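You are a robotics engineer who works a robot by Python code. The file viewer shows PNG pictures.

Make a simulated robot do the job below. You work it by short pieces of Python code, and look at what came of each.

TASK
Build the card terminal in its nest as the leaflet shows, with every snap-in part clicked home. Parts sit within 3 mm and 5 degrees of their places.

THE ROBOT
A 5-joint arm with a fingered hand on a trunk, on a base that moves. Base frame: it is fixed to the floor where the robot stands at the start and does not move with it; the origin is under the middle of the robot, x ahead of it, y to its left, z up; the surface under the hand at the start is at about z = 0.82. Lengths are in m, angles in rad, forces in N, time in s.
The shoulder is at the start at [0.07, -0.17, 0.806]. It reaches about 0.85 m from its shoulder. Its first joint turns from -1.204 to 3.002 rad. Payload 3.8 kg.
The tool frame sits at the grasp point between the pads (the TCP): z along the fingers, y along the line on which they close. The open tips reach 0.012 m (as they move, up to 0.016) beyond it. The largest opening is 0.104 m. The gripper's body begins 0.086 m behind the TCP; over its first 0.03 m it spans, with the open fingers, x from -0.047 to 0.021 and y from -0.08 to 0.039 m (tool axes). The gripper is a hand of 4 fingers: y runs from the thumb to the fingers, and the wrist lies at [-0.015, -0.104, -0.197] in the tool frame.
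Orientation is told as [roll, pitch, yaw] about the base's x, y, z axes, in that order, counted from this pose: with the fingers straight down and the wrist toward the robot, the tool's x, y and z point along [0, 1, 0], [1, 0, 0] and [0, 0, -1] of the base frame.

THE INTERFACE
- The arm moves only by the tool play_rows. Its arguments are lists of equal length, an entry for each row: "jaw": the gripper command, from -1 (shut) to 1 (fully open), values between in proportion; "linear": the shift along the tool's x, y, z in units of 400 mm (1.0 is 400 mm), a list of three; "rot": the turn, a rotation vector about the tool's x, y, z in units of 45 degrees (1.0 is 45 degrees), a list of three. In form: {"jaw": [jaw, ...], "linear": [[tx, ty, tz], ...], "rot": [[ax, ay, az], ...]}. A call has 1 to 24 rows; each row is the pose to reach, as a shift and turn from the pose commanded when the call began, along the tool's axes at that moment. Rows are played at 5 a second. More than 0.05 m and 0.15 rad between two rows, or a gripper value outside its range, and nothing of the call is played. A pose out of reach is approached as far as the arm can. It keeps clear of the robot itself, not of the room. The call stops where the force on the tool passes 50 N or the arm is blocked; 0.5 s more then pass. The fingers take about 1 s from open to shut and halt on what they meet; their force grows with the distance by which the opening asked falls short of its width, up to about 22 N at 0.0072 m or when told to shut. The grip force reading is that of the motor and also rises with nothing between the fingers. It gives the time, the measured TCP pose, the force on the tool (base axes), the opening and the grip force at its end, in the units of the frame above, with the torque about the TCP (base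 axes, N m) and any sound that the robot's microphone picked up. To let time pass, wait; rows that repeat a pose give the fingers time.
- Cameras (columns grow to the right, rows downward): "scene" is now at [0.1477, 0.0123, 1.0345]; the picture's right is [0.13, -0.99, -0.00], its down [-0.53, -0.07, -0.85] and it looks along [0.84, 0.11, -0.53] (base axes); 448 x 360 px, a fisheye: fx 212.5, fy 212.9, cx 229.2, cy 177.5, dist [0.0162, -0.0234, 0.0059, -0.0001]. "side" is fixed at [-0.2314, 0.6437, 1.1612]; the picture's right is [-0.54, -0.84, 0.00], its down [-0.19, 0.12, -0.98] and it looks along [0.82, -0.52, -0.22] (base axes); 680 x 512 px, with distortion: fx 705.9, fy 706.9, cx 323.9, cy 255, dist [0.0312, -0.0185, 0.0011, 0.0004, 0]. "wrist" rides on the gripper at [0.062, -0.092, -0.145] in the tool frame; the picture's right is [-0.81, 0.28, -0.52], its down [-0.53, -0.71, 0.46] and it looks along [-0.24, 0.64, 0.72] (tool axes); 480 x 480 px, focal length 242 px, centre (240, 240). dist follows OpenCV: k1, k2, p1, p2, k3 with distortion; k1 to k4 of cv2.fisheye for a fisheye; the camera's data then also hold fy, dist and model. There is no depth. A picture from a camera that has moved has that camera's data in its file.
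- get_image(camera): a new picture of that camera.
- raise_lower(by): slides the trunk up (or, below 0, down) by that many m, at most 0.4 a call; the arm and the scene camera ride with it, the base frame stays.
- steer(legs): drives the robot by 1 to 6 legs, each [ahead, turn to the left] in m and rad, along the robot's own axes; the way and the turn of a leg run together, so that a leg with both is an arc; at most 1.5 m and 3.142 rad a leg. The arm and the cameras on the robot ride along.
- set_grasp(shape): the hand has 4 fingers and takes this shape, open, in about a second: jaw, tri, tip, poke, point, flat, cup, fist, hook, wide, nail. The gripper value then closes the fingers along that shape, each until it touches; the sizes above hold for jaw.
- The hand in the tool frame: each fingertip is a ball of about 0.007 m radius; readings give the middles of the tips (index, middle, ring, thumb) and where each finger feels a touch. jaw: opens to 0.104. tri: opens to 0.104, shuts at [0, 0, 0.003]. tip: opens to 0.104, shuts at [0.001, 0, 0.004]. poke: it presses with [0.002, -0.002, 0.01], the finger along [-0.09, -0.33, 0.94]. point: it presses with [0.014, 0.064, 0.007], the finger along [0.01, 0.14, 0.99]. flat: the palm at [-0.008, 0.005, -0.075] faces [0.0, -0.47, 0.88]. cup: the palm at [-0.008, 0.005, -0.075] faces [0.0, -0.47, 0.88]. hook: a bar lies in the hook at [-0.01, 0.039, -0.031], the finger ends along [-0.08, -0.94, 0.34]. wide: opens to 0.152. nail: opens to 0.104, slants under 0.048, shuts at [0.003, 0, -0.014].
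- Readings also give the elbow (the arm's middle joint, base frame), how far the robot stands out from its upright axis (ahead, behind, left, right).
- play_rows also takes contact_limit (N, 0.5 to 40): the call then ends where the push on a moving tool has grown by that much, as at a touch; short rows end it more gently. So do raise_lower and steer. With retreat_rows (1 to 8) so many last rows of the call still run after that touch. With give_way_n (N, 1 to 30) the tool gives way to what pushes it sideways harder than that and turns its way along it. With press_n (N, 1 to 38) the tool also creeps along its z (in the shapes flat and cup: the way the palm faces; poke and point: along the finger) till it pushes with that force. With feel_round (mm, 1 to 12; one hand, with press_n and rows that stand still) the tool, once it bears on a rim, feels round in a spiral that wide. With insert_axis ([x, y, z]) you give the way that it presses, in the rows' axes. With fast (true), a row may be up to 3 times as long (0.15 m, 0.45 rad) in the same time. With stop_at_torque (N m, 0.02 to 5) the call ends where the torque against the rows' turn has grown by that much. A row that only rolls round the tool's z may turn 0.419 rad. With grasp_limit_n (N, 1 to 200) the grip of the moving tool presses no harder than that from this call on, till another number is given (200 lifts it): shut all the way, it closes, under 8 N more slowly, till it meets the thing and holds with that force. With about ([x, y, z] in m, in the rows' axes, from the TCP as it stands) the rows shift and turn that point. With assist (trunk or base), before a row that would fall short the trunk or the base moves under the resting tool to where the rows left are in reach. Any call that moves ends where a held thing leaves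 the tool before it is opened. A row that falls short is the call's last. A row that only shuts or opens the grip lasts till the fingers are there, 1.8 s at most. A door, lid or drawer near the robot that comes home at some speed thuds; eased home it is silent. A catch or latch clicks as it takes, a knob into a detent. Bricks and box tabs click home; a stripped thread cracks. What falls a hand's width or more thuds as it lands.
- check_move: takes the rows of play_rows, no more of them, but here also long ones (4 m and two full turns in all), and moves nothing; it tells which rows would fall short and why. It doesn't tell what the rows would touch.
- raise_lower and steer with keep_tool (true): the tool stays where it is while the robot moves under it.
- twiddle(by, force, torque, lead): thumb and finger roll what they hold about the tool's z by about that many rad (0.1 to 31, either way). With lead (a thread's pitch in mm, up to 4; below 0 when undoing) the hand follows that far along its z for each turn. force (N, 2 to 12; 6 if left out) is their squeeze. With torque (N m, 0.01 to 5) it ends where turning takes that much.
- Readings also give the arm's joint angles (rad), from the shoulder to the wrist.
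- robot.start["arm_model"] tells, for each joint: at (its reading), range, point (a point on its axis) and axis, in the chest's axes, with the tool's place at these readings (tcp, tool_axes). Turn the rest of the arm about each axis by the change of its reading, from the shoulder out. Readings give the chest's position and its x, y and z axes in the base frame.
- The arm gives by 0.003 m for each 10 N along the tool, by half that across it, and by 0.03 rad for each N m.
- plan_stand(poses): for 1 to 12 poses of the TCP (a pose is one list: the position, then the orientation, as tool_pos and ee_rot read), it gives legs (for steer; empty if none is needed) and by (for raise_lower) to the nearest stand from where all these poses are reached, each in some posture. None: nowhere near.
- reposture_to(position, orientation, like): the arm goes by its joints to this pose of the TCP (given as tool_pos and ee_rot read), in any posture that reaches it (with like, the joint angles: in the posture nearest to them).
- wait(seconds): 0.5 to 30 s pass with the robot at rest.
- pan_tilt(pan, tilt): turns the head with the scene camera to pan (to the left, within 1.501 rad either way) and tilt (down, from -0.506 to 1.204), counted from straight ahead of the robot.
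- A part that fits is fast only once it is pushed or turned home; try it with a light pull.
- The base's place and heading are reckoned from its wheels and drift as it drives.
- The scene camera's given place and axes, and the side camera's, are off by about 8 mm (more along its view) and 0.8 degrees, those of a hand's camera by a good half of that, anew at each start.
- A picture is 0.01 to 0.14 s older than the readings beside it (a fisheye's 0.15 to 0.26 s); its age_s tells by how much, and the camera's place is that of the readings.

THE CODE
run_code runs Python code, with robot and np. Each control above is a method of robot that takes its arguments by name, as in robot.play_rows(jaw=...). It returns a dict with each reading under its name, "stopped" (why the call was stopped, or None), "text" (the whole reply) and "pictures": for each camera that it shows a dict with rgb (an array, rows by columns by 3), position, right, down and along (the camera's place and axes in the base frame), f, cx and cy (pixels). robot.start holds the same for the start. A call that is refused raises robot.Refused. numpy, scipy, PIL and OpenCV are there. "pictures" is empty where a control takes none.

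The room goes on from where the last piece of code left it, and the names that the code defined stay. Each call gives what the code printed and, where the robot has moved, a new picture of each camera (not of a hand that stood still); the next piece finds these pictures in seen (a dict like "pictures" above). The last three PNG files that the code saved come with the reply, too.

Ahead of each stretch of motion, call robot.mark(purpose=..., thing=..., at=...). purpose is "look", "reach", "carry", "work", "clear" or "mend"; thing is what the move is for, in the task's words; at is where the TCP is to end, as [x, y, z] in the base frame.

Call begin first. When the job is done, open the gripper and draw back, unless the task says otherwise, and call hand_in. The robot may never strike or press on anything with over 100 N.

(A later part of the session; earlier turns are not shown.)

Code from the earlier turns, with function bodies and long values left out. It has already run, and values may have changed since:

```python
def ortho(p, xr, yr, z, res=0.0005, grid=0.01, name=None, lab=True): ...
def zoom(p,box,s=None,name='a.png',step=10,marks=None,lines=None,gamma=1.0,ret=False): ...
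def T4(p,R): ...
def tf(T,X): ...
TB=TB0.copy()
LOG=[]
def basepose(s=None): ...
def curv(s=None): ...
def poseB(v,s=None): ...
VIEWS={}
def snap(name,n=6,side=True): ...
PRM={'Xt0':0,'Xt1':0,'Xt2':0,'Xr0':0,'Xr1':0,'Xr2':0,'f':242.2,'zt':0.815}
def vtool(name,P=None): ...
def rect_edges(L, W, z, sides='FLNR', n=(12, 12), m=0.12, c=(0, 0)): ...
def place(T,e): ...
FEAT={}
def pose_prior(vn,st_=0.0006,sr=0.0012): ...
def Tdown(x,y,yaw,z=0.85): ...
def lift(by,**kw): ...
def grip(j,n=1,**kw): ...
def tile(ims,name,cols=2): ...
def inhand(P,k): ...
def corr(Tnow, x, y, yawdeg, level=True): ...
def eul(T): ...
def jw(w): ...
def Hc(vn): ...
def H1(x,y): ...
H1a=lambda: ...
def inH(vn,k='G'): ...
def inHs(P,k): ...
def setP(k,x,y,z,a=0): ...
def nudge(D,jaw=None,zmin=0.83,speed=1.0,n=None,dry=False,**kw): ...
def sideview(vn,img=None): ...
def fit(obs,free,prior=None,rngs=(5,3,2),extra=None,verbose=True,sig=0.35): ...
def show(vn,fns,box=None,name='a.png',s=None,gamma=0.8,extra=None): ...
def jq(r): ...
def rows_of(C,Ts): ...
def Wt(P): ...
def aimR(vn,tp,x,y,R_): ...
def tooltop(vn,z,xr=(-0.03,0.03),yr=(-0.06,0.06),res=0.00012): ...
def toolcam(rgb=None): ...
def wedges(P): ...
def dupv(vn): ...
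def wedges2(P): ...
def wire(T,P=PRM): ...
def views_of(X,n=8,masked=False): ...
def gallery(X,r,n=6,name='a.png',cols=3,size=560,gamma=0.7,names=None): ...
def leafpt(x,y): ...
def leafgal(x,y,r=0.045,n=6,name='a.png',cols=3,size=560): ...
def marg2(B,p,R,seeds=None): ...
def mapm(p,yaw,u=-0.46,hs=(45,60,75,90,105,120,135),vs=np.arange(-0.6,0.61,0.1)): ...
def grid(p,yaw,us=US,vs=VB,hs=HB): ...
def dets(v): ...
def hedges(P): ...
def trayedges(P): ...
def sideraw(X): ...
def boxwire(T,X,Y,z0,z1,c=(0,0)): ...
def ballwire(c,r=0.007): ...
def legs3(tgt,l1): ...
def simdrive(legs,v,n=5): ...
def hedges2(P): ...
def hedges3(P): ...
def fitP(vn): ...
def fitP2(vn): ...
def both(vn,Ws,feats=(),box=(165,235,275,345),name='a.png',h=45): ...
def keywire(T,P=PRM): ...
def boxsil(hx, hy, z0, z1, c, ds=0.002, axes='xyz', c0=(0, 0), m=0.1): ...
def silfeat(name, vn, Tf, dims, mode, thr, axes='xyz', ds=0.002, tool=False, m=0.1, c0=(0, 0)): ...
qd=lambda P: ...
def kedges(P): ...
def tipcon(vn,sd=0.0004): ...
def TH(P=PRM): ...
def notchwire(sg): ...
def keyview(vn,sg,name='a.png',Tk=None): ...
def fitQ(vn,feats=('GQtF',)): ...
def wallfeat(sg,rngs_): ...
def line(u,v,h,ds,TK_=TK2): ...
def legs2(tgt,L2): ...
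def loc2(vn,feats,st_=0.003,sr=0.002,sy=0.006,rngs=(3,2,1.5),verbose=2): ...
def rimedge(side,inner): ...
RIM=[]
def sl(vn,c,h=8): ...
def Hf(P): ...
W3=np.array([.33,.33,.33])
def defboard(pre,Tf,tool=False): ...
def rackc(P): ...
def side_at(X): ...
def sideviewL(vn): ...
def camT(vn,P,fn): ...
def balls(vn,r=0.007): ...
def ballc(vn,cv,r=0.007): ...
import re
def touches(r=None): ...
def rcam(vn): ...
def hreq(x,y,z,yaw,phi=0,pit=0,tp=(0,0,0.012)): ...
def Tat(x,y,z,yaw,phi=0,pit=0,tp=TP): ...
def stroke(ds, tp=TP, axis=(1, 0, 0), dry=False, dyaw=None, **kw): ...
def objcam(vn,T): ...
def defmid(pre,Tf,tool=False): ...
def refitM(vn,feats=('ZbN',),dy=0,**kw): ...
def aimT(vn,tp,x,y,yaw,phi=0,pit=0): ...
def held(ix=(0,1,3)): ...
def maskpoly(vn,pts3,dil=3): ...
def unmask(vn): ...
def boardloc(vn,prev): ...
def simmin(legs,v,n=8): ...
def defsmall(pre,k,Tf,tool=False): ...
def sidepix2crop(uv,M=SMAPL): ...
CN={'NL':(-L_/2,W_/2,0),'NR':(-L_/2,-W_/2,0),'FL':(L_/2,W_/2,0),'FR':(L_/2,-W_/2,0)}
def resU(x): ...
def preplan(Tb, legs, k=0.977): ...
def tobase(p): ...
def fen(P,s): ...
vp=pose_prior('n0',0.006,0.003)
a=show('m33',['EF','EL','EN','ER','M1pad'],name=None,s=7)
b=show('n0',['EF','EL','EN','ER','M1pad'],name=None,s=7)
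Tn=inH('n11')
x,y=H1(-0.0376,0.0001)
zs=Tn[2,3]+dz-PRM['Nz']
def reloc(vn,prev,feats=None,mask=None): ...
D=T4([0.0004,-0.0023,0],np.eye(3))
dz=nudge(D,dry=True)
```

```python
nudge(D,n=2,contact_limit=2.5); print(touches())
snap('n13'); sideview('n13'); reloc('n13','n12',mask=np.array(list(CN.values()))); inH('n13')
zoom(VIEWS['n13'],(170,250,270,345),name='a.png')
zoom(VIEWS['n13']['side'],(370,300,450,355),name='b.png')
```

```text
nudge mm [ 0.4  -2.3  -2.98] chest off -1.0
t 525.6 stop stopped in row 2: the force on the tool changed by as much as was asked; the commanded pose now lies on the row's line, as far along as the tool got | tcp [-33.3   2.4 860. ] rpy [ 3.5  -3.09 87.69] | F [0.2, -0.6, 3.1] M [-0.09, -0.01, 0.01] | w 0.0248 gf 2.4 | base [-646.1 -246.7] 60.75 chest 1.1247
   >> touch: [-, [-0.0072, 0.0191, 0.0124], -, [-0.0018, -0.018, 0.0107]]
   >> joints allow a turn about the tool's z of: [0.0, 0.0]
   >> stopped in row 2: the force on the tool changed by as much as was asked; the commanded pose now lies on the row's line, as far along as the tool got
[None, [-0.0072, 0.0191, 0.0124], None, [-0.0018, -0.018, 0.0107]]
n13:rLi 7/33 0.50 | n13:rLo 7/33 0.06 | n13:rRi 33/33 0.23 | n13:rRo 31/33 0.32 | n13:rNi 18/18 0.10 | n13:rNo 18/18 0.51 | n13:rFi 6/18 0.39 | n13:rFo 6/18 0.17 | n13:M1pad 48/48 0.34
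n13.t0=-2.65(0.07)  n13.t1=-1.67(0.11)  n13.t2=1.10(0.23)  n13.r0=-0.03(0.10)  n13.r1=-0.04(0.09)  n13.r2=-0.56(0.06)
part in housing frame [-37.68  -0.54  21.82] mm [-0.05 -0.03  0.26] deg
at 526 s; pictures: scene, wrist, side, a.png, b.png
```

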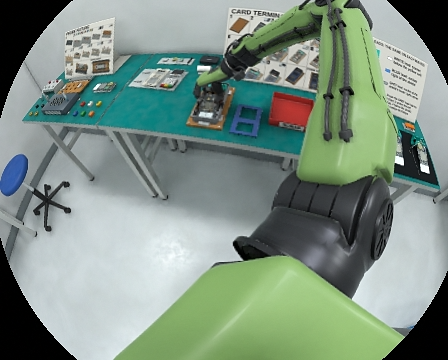

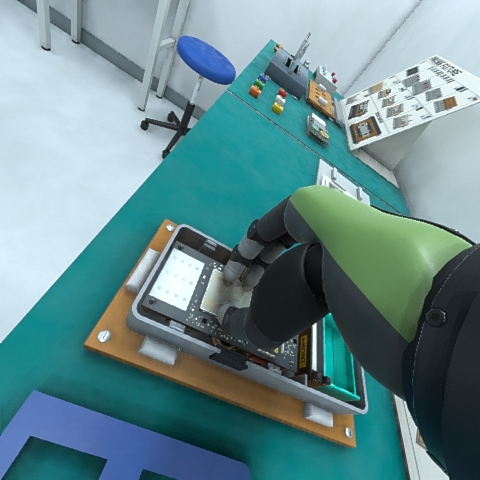

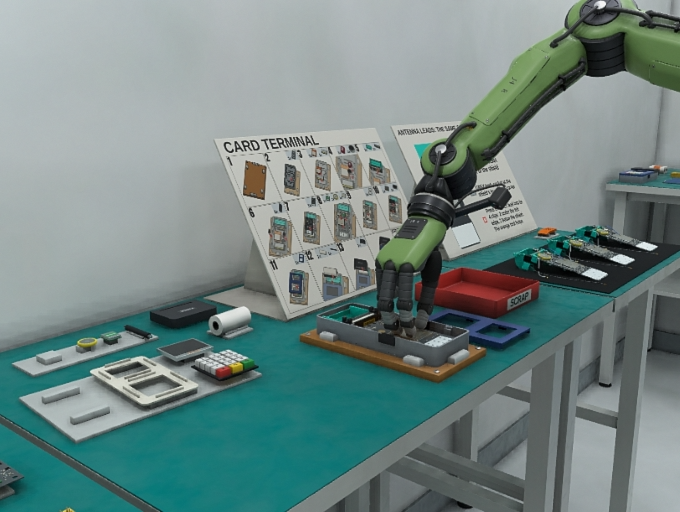

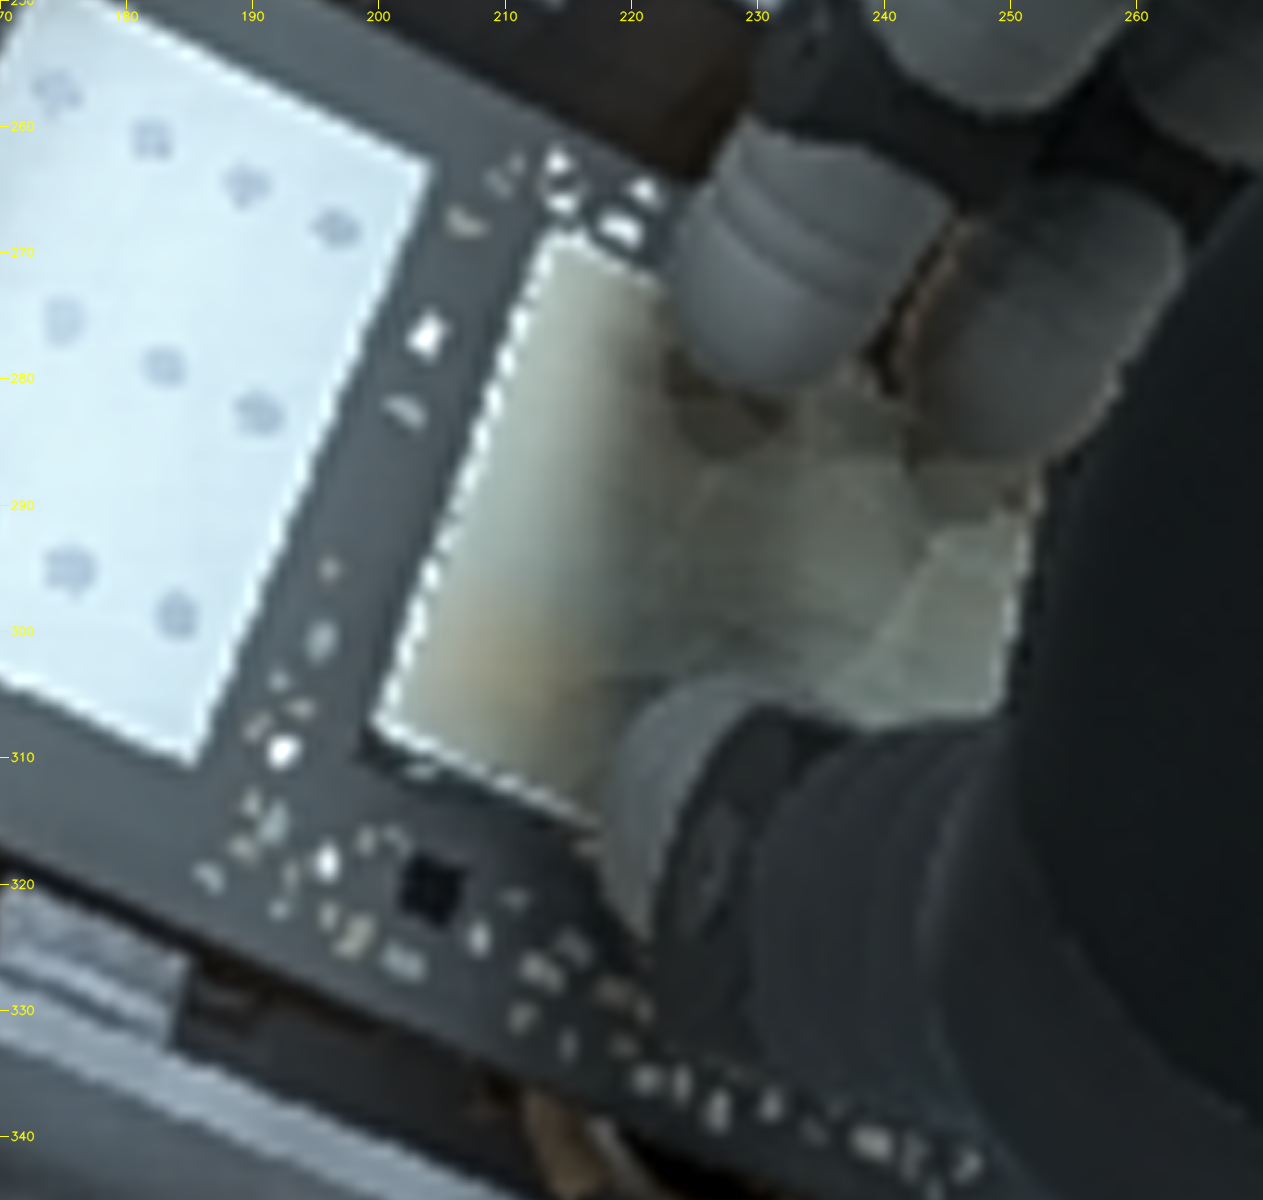

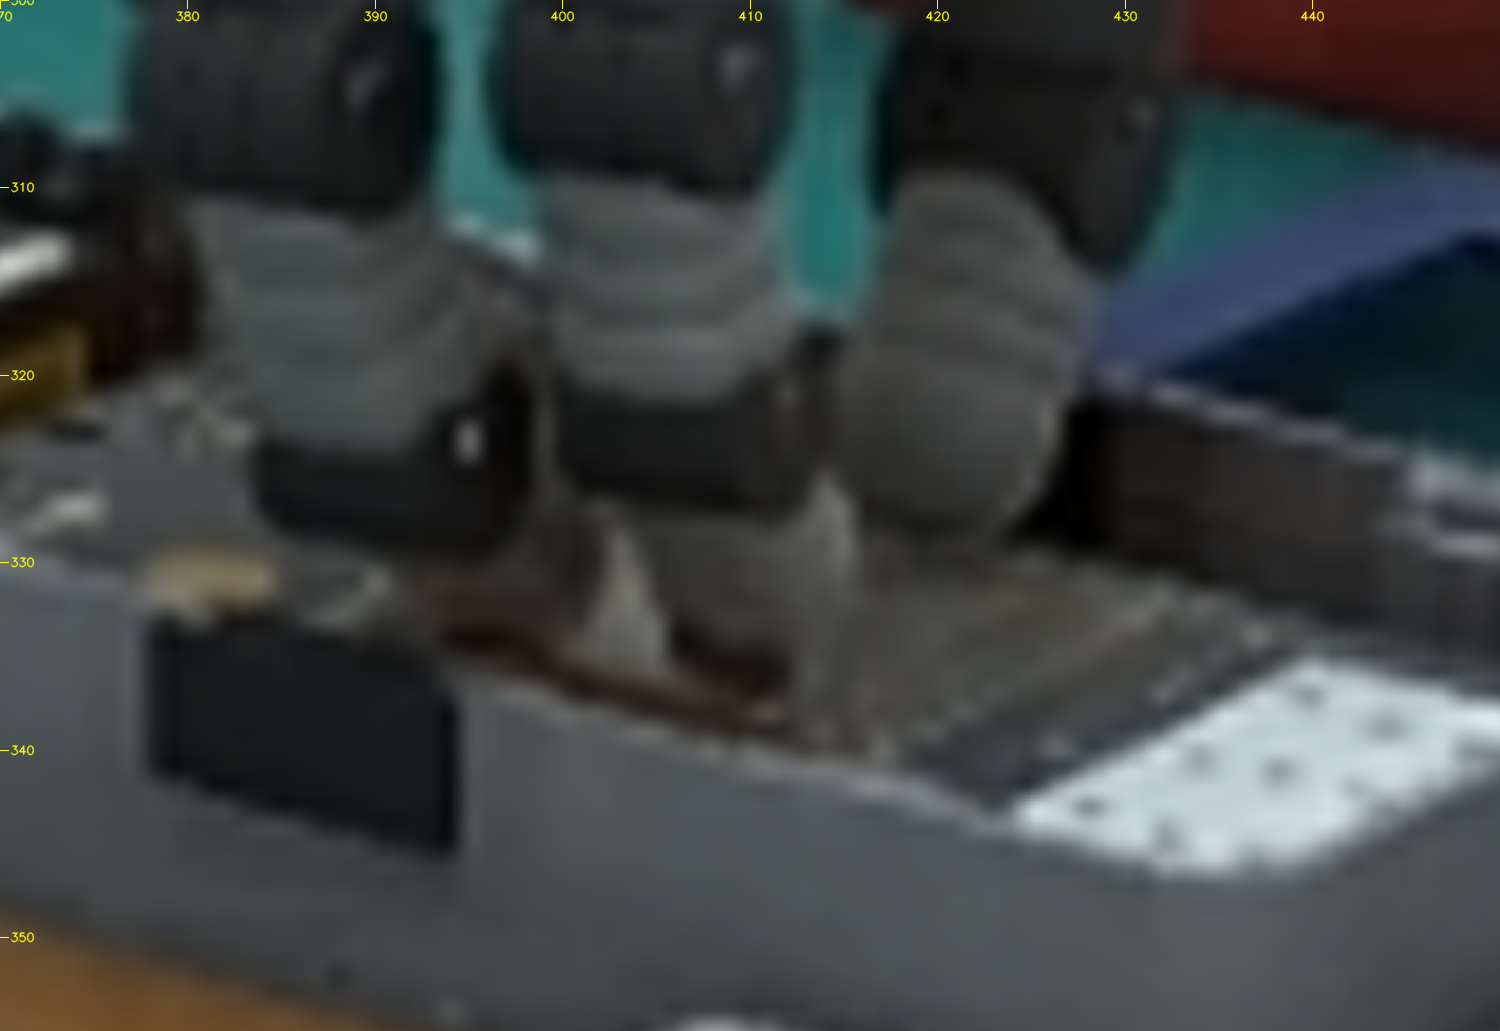

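```python
robot.mark(purpose='work',thing='shield can',at=tobase([-0.035,0.002,0.857]))
lift(-0.007,contact_limit=11); print(touches())
snap('n14'); sideview('n14')
zoom(VIEWS['n14'],(170,250,270,345),name='a.png')
zoom(VIEWS['n14']['side'],(370,300,450,355),name='b.png')
```

```text
t 526.9 stop the force on the tool changed by as much as was asked; the commanded pose is now the measured one | tcp [-32.8   4.9 859.6] rpy [ 3.61 -2.92 87.75] | F [1.0, -1.0, 4.3] M [-0.08, -0.04, 0.01] | w 0.0256 gf 3.1 | base [-646.2 -246.4] 60.73 chest 1.12
   >> touch: [-, [-0.0129, 0.0176, 0.0116], -, [-0.001, -0.0193, 0.0098]]
   >> heard: snap
   >> stopped: the force on the tool changed by as much as was asked; the commanded pose is now the measured one
[None, [-0.0129, 0.0176, 0.0116], None, [-0.001, -0.0193, 0.0098]]
at 527 s; pictures: scene, wrist, side, a.png, b.png
```

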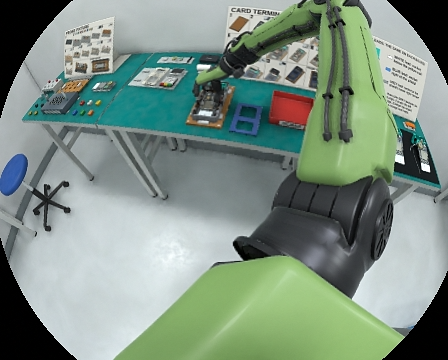

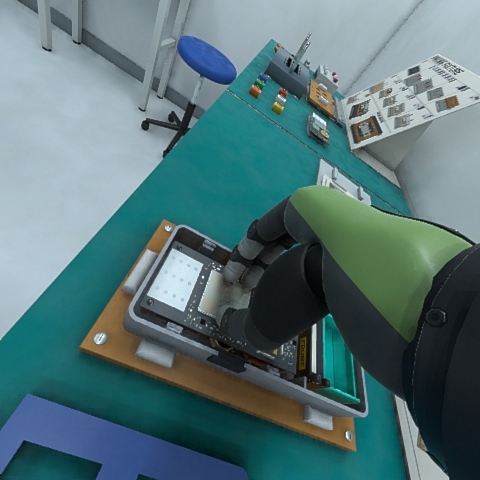

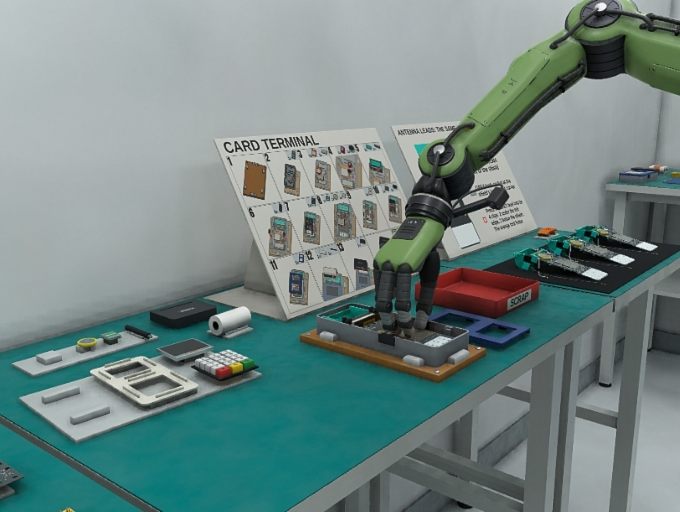

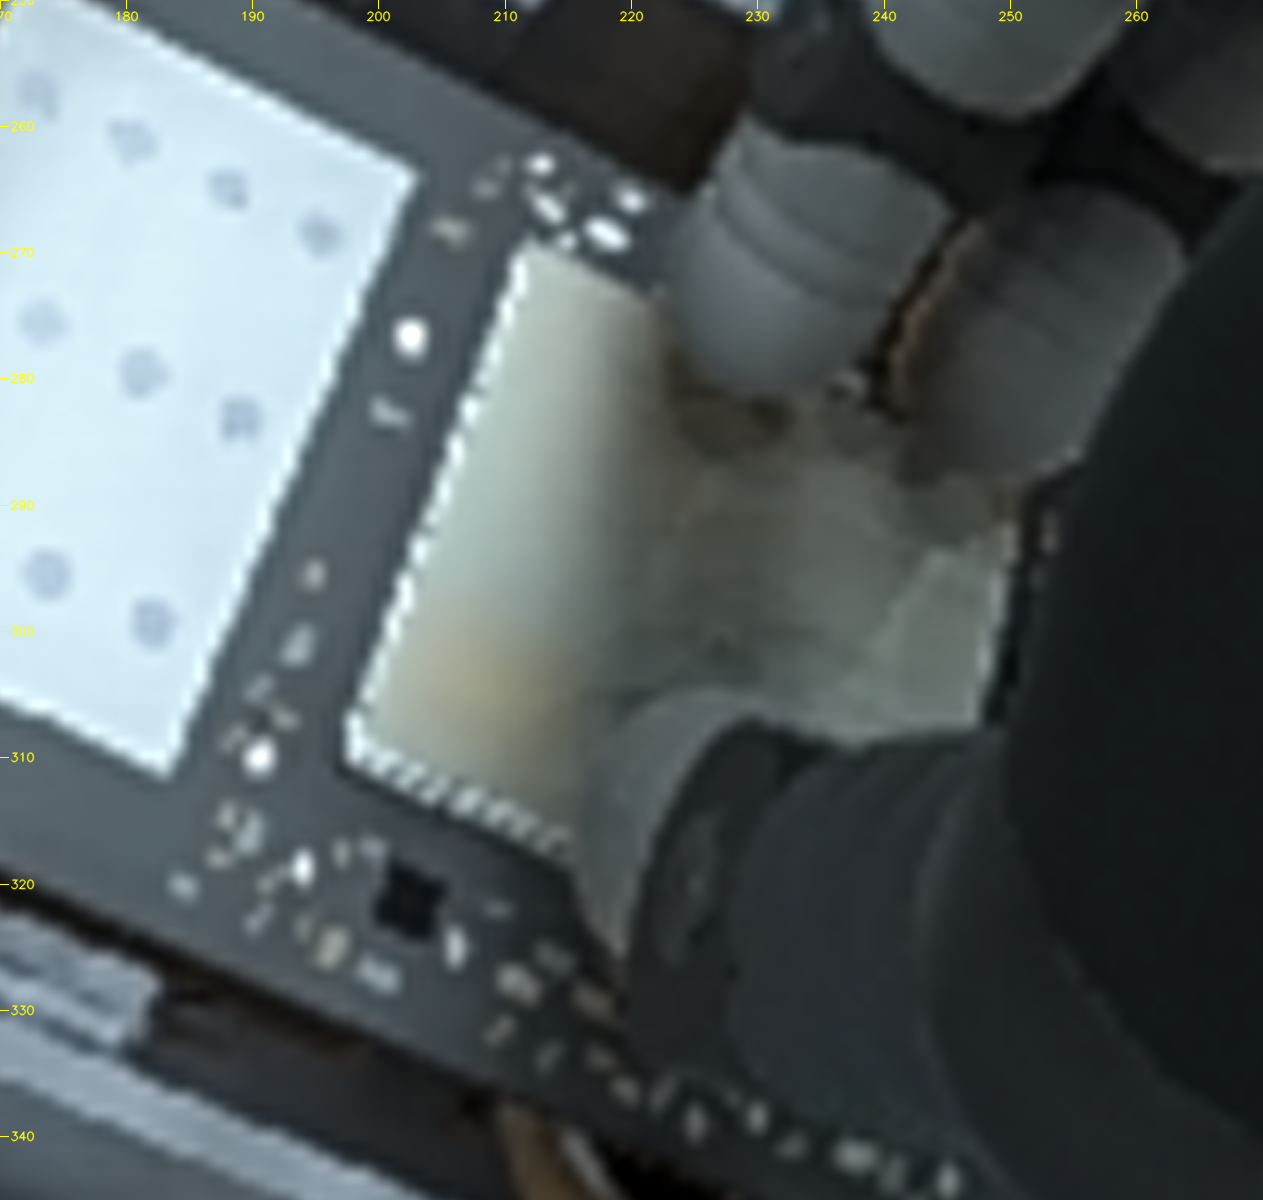

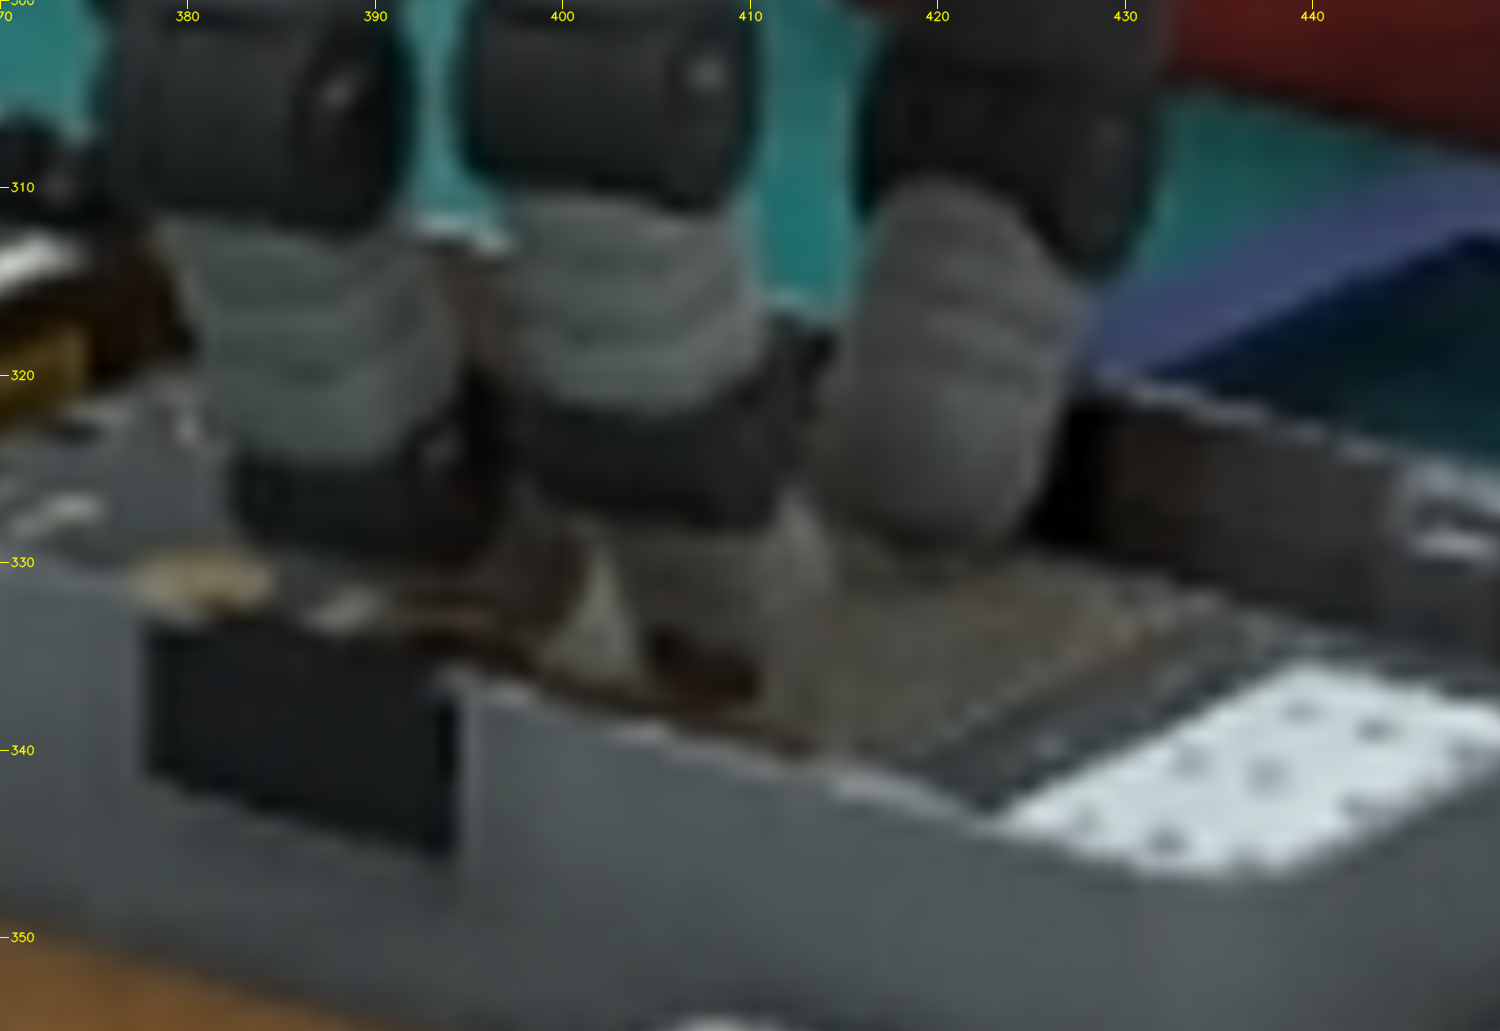

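```python
robot.mark(purpose='clear',thing='shield can',at=tobase([-0.035,0.002,0.89]))
grip(jw(0.033)); lift(0.035)
snap('n15'); sideview('n15'); reloc('n15','n13')
zoom(VIEWS['n15'],(150,250,310,400),name='a.png')
b=basepose(); print(b)
TKc={'coin%d'%y:((0.3042,0.2652,0.838),y) for y in (30,40,50,60)}
TKc.update({'pk%d'%y:((0.005,0.013,0.86),y) for y in (30,50,70,90)})
line(b[0],b[1],np.degrees(b[2]),np.arange(0,0.65,0.05),TKc)
```

```text
t 528.4 stop None | tcp [-33.6   6.9 859.8] rpy [ 3.44 -2.92 87.86] | F [-0.9, 2.4, 3.8] M [-0.06, -0.05, 0.0] | w 0.0339 gf 0.0 | base [-646.3 -246.2] 60.74 chest 1.1182
   >> mean force: [-0.72, 0.04, 4.05]
   >> touch: [-, -, -, [0.0002, -0.0235, 0.0106]]
   >> joints allow a turn about the tool's z of: [0.0, 0.0]
   tips [[0.0078, 0.023, 0.0038], [-0.0086, 0.0225, 0.0039], [-0.0247, -0.0073, -0.0559], [0.0008, -0.0224, 0.0017]]
t 529.5 stop None | tcp [-33.1   5.1 893.7] rpy [ 3.67 -2.98 87.8 ] | F [0.5, 0.9, 0.3] M [-0.03, 0.01, 0.0] | w 0.0342 gf 0.1 | base [-646.2 -246.2] 60.74 chest 1.1533
   >> heard: pop
n15:rLi 13/33 0.19 | n15:rLo 13/33 0.35 | n15:rRi 33/33 0.31 | n15:rRo 33/33 0.19 | n15:rNi 18/18 0.12 | n15:rNo 18/18 0.49 | n15:rFi 18/18 0.34 | n15:rFo 18/18 0.28 | n15:M1pad 48/48 0.28
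n15.t0=-1.47(0.10)  n15.t1=-1.64(0.11)  n15.t2=0.27(0.23)  n15.r0=-0.00(0.10)  n15.r1=0.00(0.09)  n15.r2=-0.76(0.06)
[-0.6462 -0.2462  1.0601]
line -0.6462335700524852 -0.24620187285728934 60.73739465048651     coin30     coin40     coin50     coin60       pk30       pk50       pk70       pk90
 0.00 (-0.65,-0.25) leg 0.85      -           -           -           -           -       0.25 h1.20  0.35 h1.15  0.35 h1.09
 0.05 (-0.62,-0.20) leg 0.80      -           -           -           -           -       0.36 h1.23  0.46 h1.20  0.45 h1.17
 0.10 (-0.60,-0.16) leg 0.75      -           -           -           -           -       0.40 h1.25  0.44 h1.24  0.45 h1.22
 0.15 (-0.57,-0.12) leg 0.71      -           -           -           -       0.07 h1.29  0.33 h1.28  0.42 h1.28  0.44 h1.27
 0.20 (-0.55,-0.07) leg 0.66      -           -           -           -       0.08 h1.29  0.28 h1.31  0.42 h1.32  0.43 h1.31
 0.25 (-0.52,-0.03) leg 0.61      -           -           -           -           -       0.28 h1.36  0.39 h1.35  0.35 h1.34
 0.30 (-0.50,0.02) leg 0.56      -       0.04 h1.10  0.11 h1.03      -           -       0.15 h1.41  0.25 h1.39  0.27 h1.37
 0.35 (-0.48,0.06) leg 0.52      -       0.13 h1.15  0.35 h1.11  0.28 h1.07      -           -       0.13 h1.42  0.19 h1.39
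 0.40 (-0.45,0.10) leg 0.47      -       0.21 h1.19  0.40 h1.16  0.38 h1.14      -           -       0.03 h1.44  0.11 h1.41
 0.45 (-0.43,0.15) leg 0.42  0.06 h1.24  0.29 h1.22  0.42 h1.20  0.40 h1.19      -           -           -       0.04 h1.42
 0.50 (-0.40,0.19) leg 0.38  0.19 h1.26  0.37 h1.25  0.42 h1.24  0.42 h1.23      -           -           -           -     
 0.55 (-0.38,0.23) leg 0.34  0.32 h1.28  0.41 h1.28  0.43 h1.28  0.43 h1.27      -           -           -           -     
 0.60 (-0.35,0.28) leg 0.30  0.33 h1.32  0.40 h1.32  0.44 h1.32  0.44 h1.31      -           -           -           -
at 529 s; pictures: scene, wrist, side, a.png
```

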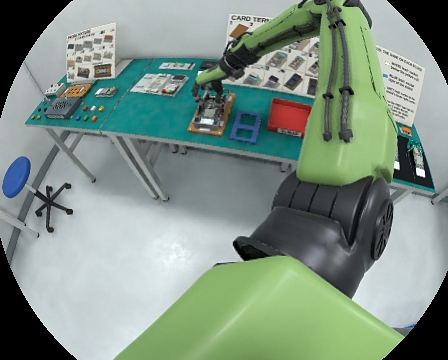

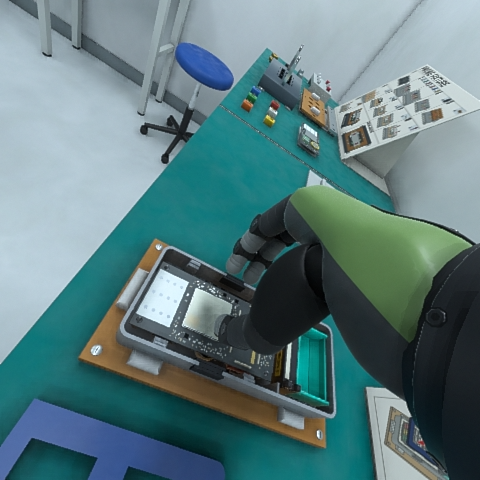

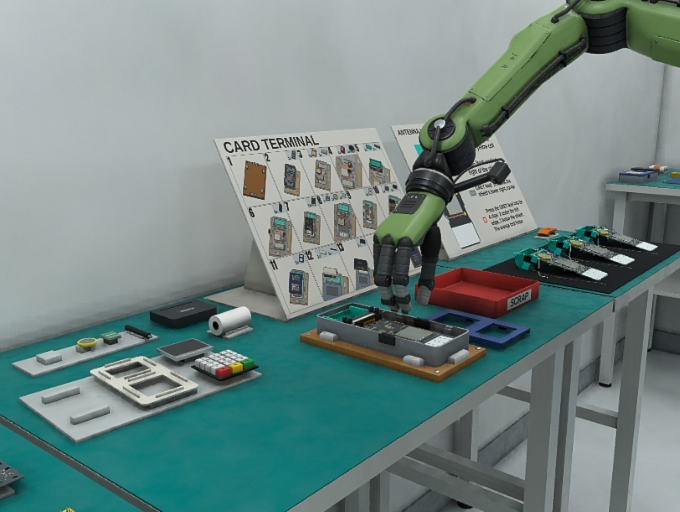

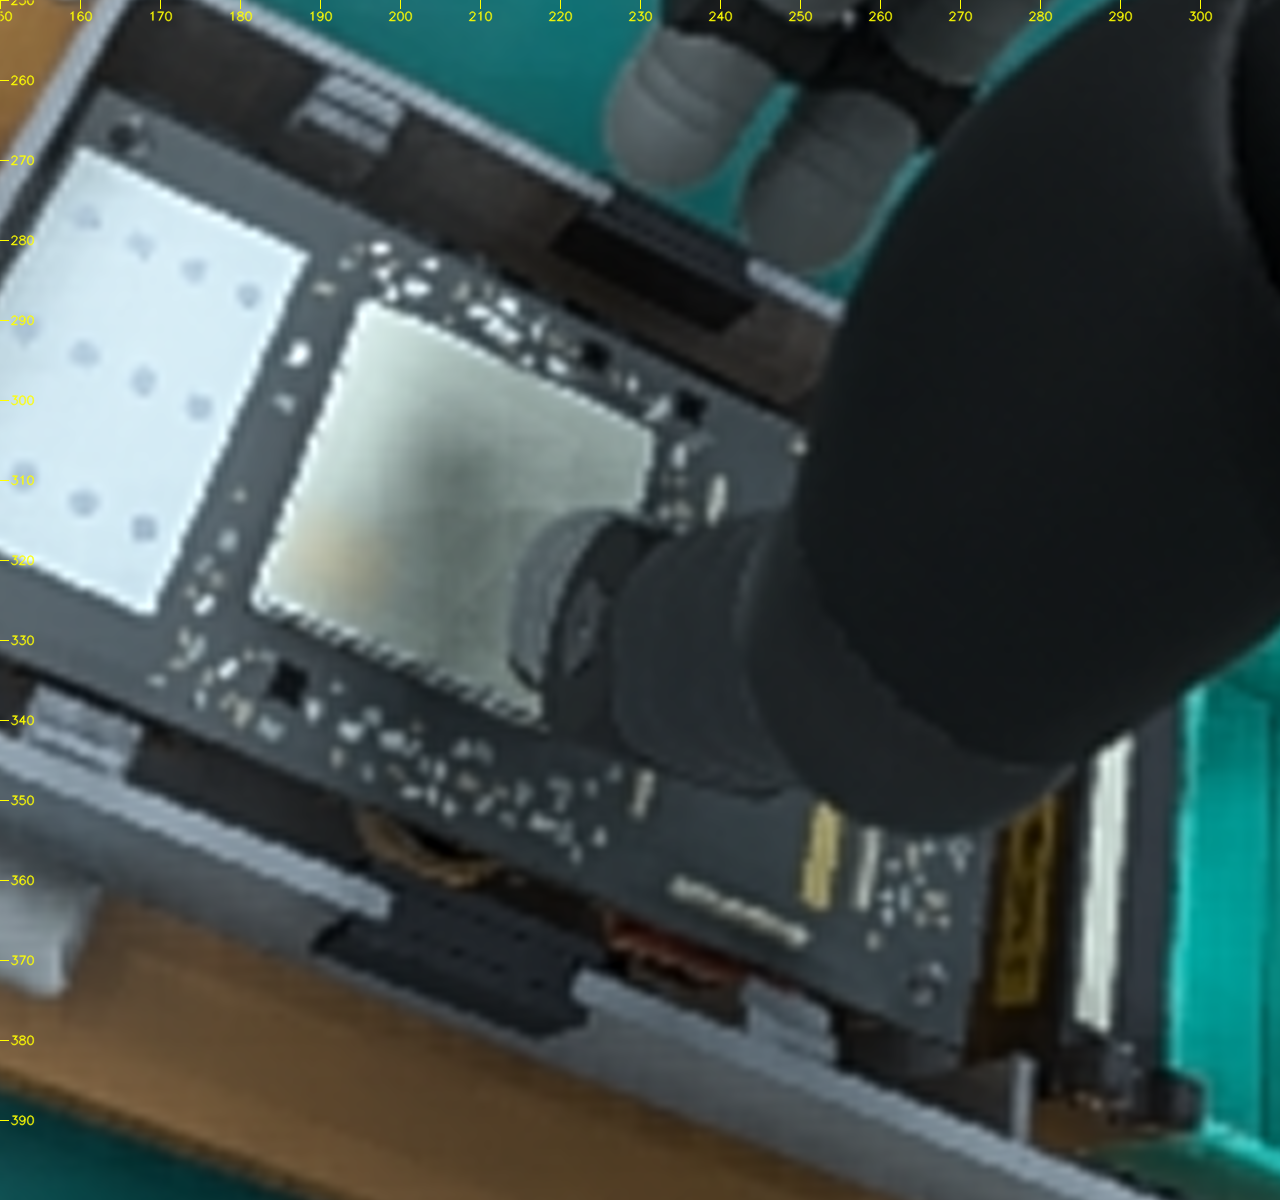

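```python
for i,(tag,r) in enumerate(LOG):
    m=re.search(r'heard: (.*)',r['text'])
    if m: print(i,tag,r['time'],m.group(1),r['tool_pos'])
defsmall('U1','U',lambda P: inHs(P,'U1'))
setP('U1',-0.0376,0,0.0195,0)
FEAT['U1tL']=(FEAT['U1tL'][0],-W3,5); FEAT['U1tF']=(FEAT['U1tF'][0],-W3,5); FEAT['U1tN']=(FEAT['U1tN'][0],-W3,5); FEAT['U1bR']=(FEAT['U1bR'][0],-W3,5)
print(FEAT['M1pad'][1:],FEAT['Alab'][1:])
a=zoom(VIEWS['n14']['side'],(385,315,445,350),s=14,name=None,ret=True); b_=zoom(VIEWS['n15']['side'],(385,315,445,350),s=14,name=None,ret=True)
tile([a,b_],'b.png',2)
ims=[ortho(Hc(vn),(-0.07,-0.005),(-0.032,0.032),0.0185,res=0.00012,grid=0.01) for vn in ['n13','n15','m33']]
tile(ims,'a.png',3)
```

```text
34 trunk 81.1 snap [0.4629, 0.1217, 0.856]
65 trunk 148.5 snap [0.4123, 0.0696, 0.8523]
76 rows 168.8 thud [0.5561, 0.1732, 0.9879]
92 trunk 198.8 snap [0.4907, 0.068, 0.856]
119 trunk 245.8 snap [0.452, 0.0542, 0.8517]
133 trunk 269.8 snap [0.5325, 0.1062, 0.8498]
157 trunk 311.6 snap [0.5292, 0.1233, 0.8644]
216 rows 393.8 thud [0.5386, 0.4119, 0.9605]
288 trunk 526.9 snap [0.4579, 0.0776, 0.8603]
290 trunk 529.5 pop [0.4575, 0.0777, 0.8944]
(array([0.33, 0.33, 0.33]), 10) (array([-1. ,  0.3, -0.3]), 6)
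at 529 s; pictures: b.png, a.png
```

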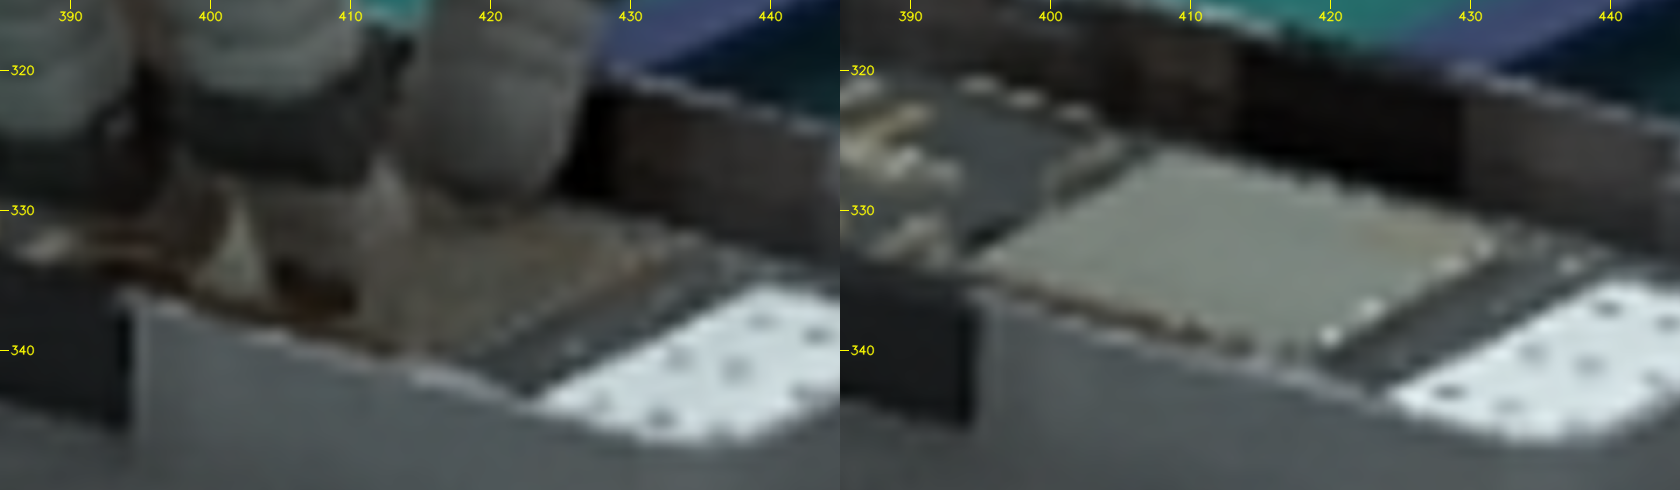

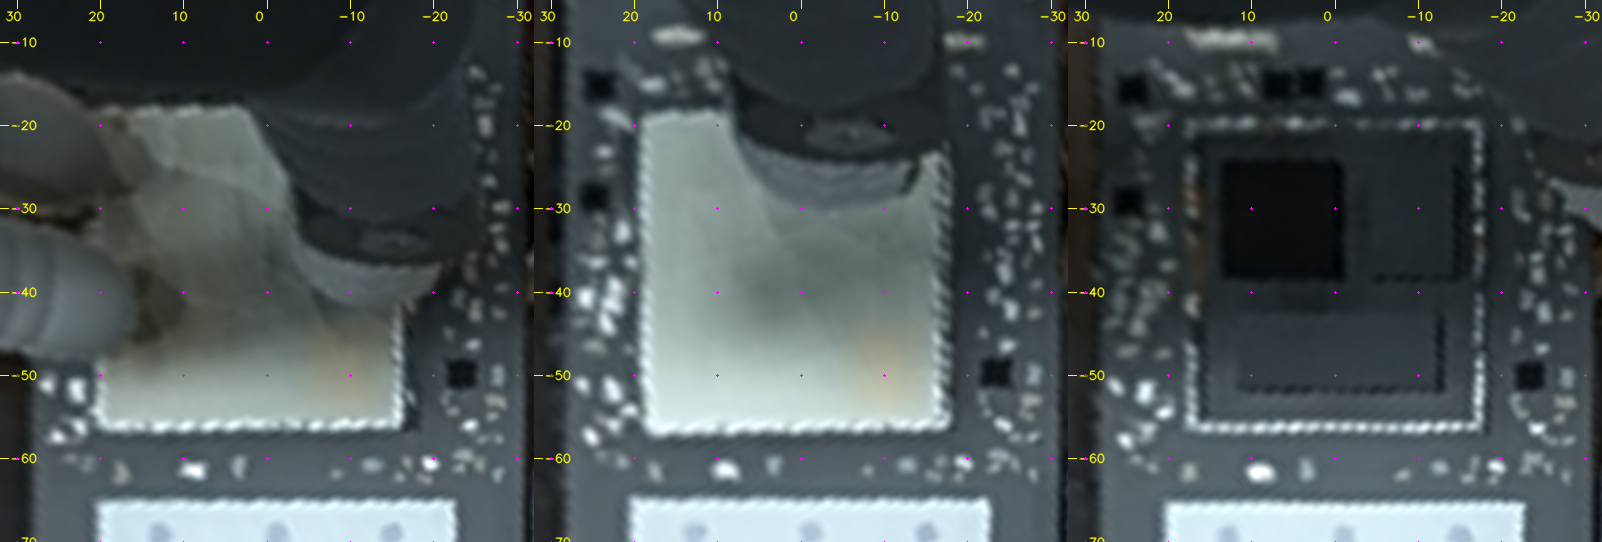

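```python
robot.mark(purpose='mend',thing='shield can',at=tobase([-0.035,0.003,0.862]))
grip(-1,1,grasp_limit_n=14)
lift(-0.040,contact_limit=14); print(touches())
snap('n16'); sideview('n16')
zoom(VIEWS['n16'],(170,250,270,345),name='a.png')
```

```text
t 531.4 stop None | tcp [-32.3   5.4 893.9] rpy [ 3.61 -3.04 87.75] | F [0.0, 0.2, 0.4] M [0.03, -0.02, -0.04] | w 0.0 gf 13.1 | base [-646.2 -246. ] 60.73 chest 1.1534
   >> mean force: [0.0, -0.11, -0.2]
   >> joints allow a turn about the tool's z of: [0.0, 0.0]
   tips [[0.0088, 0.0057, 0.0043], [-0.0092, 0.0029, 0.0051], [-0.0247, -0.0073, -0.0559], [0.0002, -0.0066, 0.0034]]
t 534.6 stop the force on the tool changed by as much as was asked; the commanded pose is now the measured one | tcp [-31.2   6.7 860.2] rpy [ 3.61 -3.04 87.86] | F [-0.6, 0.2, 2.8] M [-0.01, -0.01, -0.03] | w 0.0 gf 14.3 | base [-646.2 -245.9] 60.72 chest 1.1142
   >> heard: snap
   >> stopped: the force on the tool changed by as much as was asked; the commanded pose is now the measured one
[None, None, None, None]
at 535 s; pictures: scene, wrist, side, a.png
```

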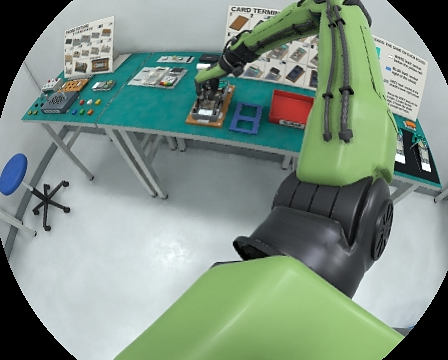

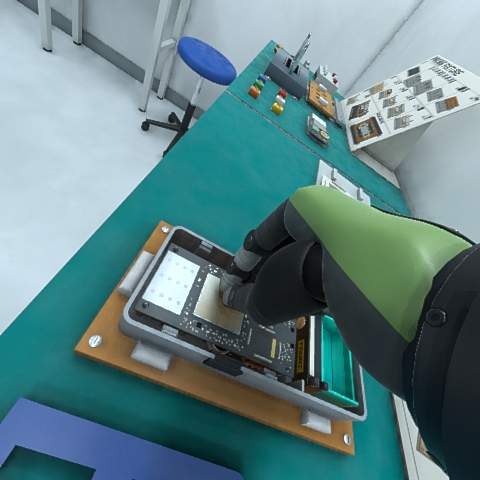

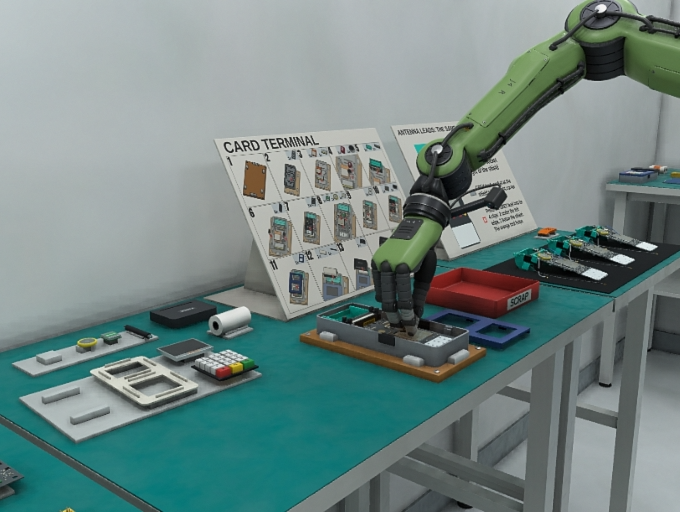

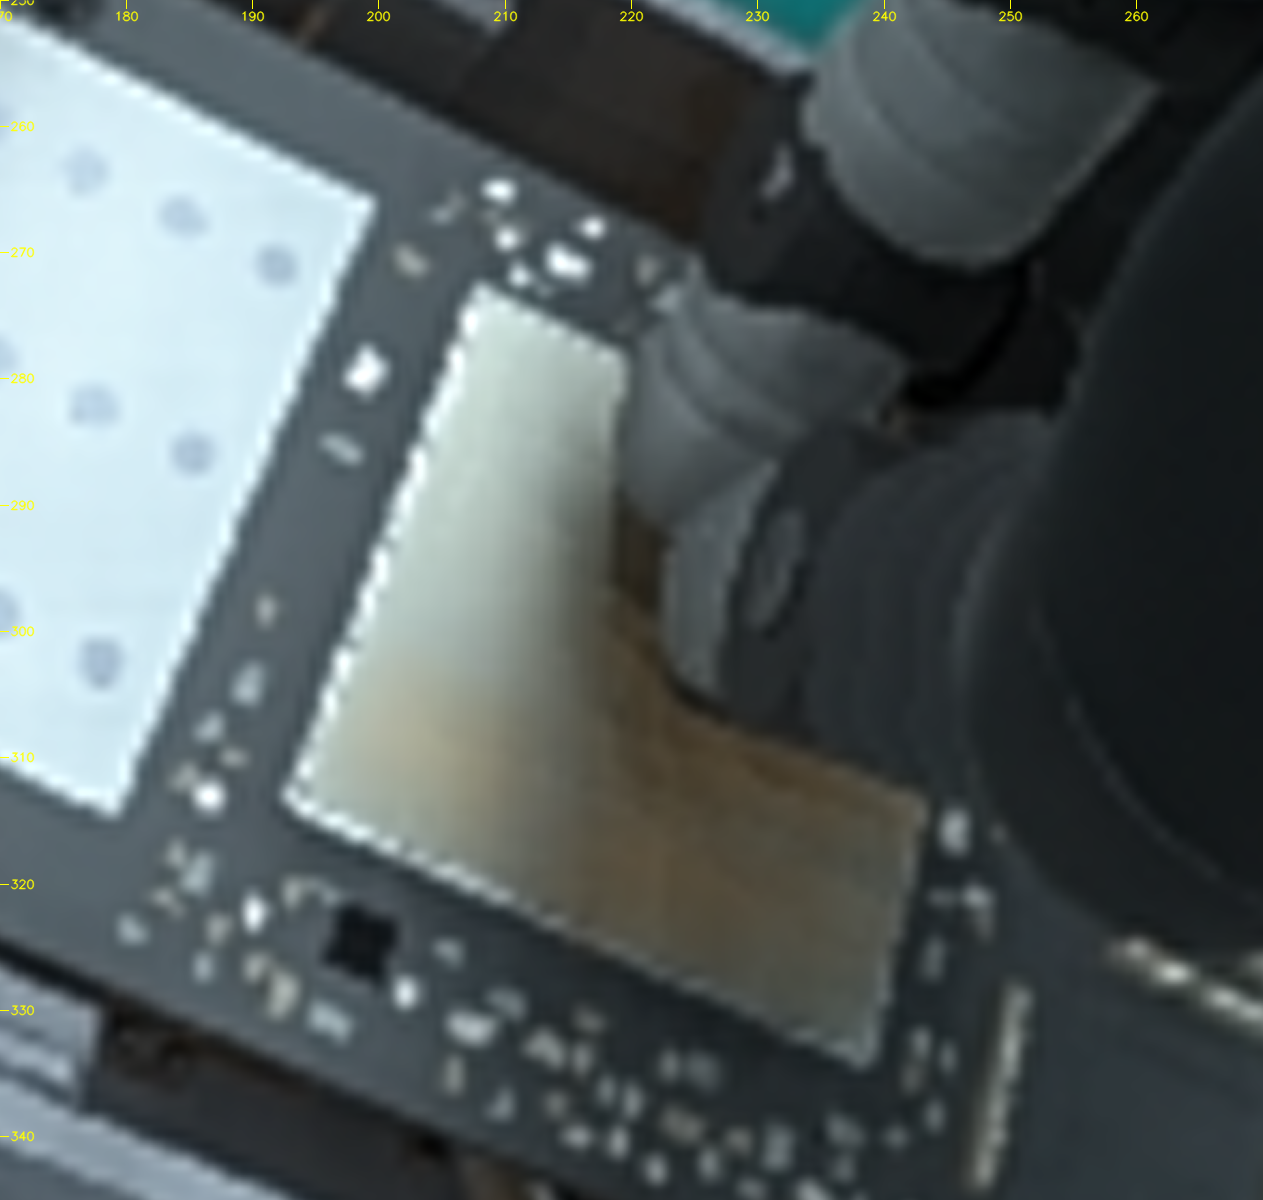

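```python
robot.mark(purpose='clear',thing='shield can',at=tobase([-0.033,0.005,0.90]))
lift(0.045)
snap('n17'); sideview('n17'); reloc('n17','n15')
v0=curv()
for psi in (45,50):
  for d in (0.42,0.45,0.47):
    Tc=Tdown(0.3042,0.2652,psi,0.875); v=preplan(Tc,[[d,0]]); vv=v.copy(); vv[5]=v0[5]
    print(psi,d,v.round(3),(v-v0).round(3),eul(TB@poseB(vv)),simmin([[d,0]],vv))
ims=[ortho(Hc(vn),(-0.025,0.03),(-0.035,0.04),0.016,res=0.0001,grid=0.01) for vn in ['n17','n0']]
tile(ims,'a.png',2)
```

```text
t 535.7 stop None | tcp [-31.2   7.3 902.7] rpy [ 3.61 -3.09 87.8 ] | F [0.8, -0.1, 0.5] M [-0.01, 0.04, 0.0] | w 0.0 gf 14.1 | base [-646.3 -245.9] 60.72 chest 1.1599
n17:rLi 14/33 0.34 | n17:rLo 13/33 0.27 | n17:rRi 33/33 0.22 | n17:rRo 33/33 0.25 | n17:rNi 18/18 0.08 | n17:rNo 18/18 0.45 | n17:rFi 18/18 0.37 | n17:rFo 18/18 0.27 | n17:M1pad 48/48 0.25
n17.t0=-2.17(0.11)  n17.t1=-3.14(0.12)  n17.t2=0.71(0.24)  n17.r0=-0.01(0.10)  n17.r1=0.01(0.09)  n17.r2=-0.55(0.06)
45 0.42 [-1.028  2.044  1.297  0.09   2.272  1.22 ] [-0.298 -0.068 -0.258 -0.329  0.464  0.06 ] [103.51 -92.71 814.61] mm [180.   0. 135.] deg ((-0.01, 'roll', 11), np.float64(0.37), [[0.13, -0.05], [0.23, 0.14]])
45 0.45 [-1.011  1.958  1.361  0.033  2.184  1.241] [-0.281 -0.154 -0.194 -0.386  0.376  0.081] [  89.17 -118.28  792.96] mm [-180.   -0.  135.] deg ((-0.013, 'roll', 12), np.float64(0.39), [[0.12, -0.07], [0.23, 0.13]])
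45 0.47 [-0.999  1.897  1.396  0.001  2.123  1.255] [-0.269 -0.215 -0.159 -0.418  0.315  0.095] [  79.62 -135.32  779.09] mm [180.  -0. 135.] deg ((-0.013, 'nest', 12), np.float64(0.41), [[0.11, -0.08], [0.22, 0.12]])
50 0.42 [-0.988  2.023  1.276  0.17   2.176  1.208] [-0.258 -0.089 -0.279 -0.249  0.368  0.048] [103.51 -92.71 826.12] mm [180.   0. 140.] deg ((-0.0095, 'roll', 10), np.float64(0.37), [[0.13, -0.05], [0.23, 0.14]])
50 0.45 [-0.977  1.936  1.338  0.112  2.089  1.233] [-0.247 -0.176 -0.217 -0.307  0.281  0.073] [  89.17 -118.28  801.36] mm [-180.    0.  140.] deg ((-0.013, 'roll', 12), np.float64(0.39), [[0.12, -0.07], [0.23, 0.13]])
50 0.47 [-0.969  1.876  1.371  0.082  2.028  1.248] [-0.239 -0.236 -0.184 -0.337  0.22   0.089] [  79.62 -135.32  785.74] mm [-180.    0.  140.] deg ((-0.013, 'rack2', 12), np.float64(0.41), [[0.11, -0.08], [0.22, 0.12]])
at 536 s; pictures: scene, wrist, side, a.png
```

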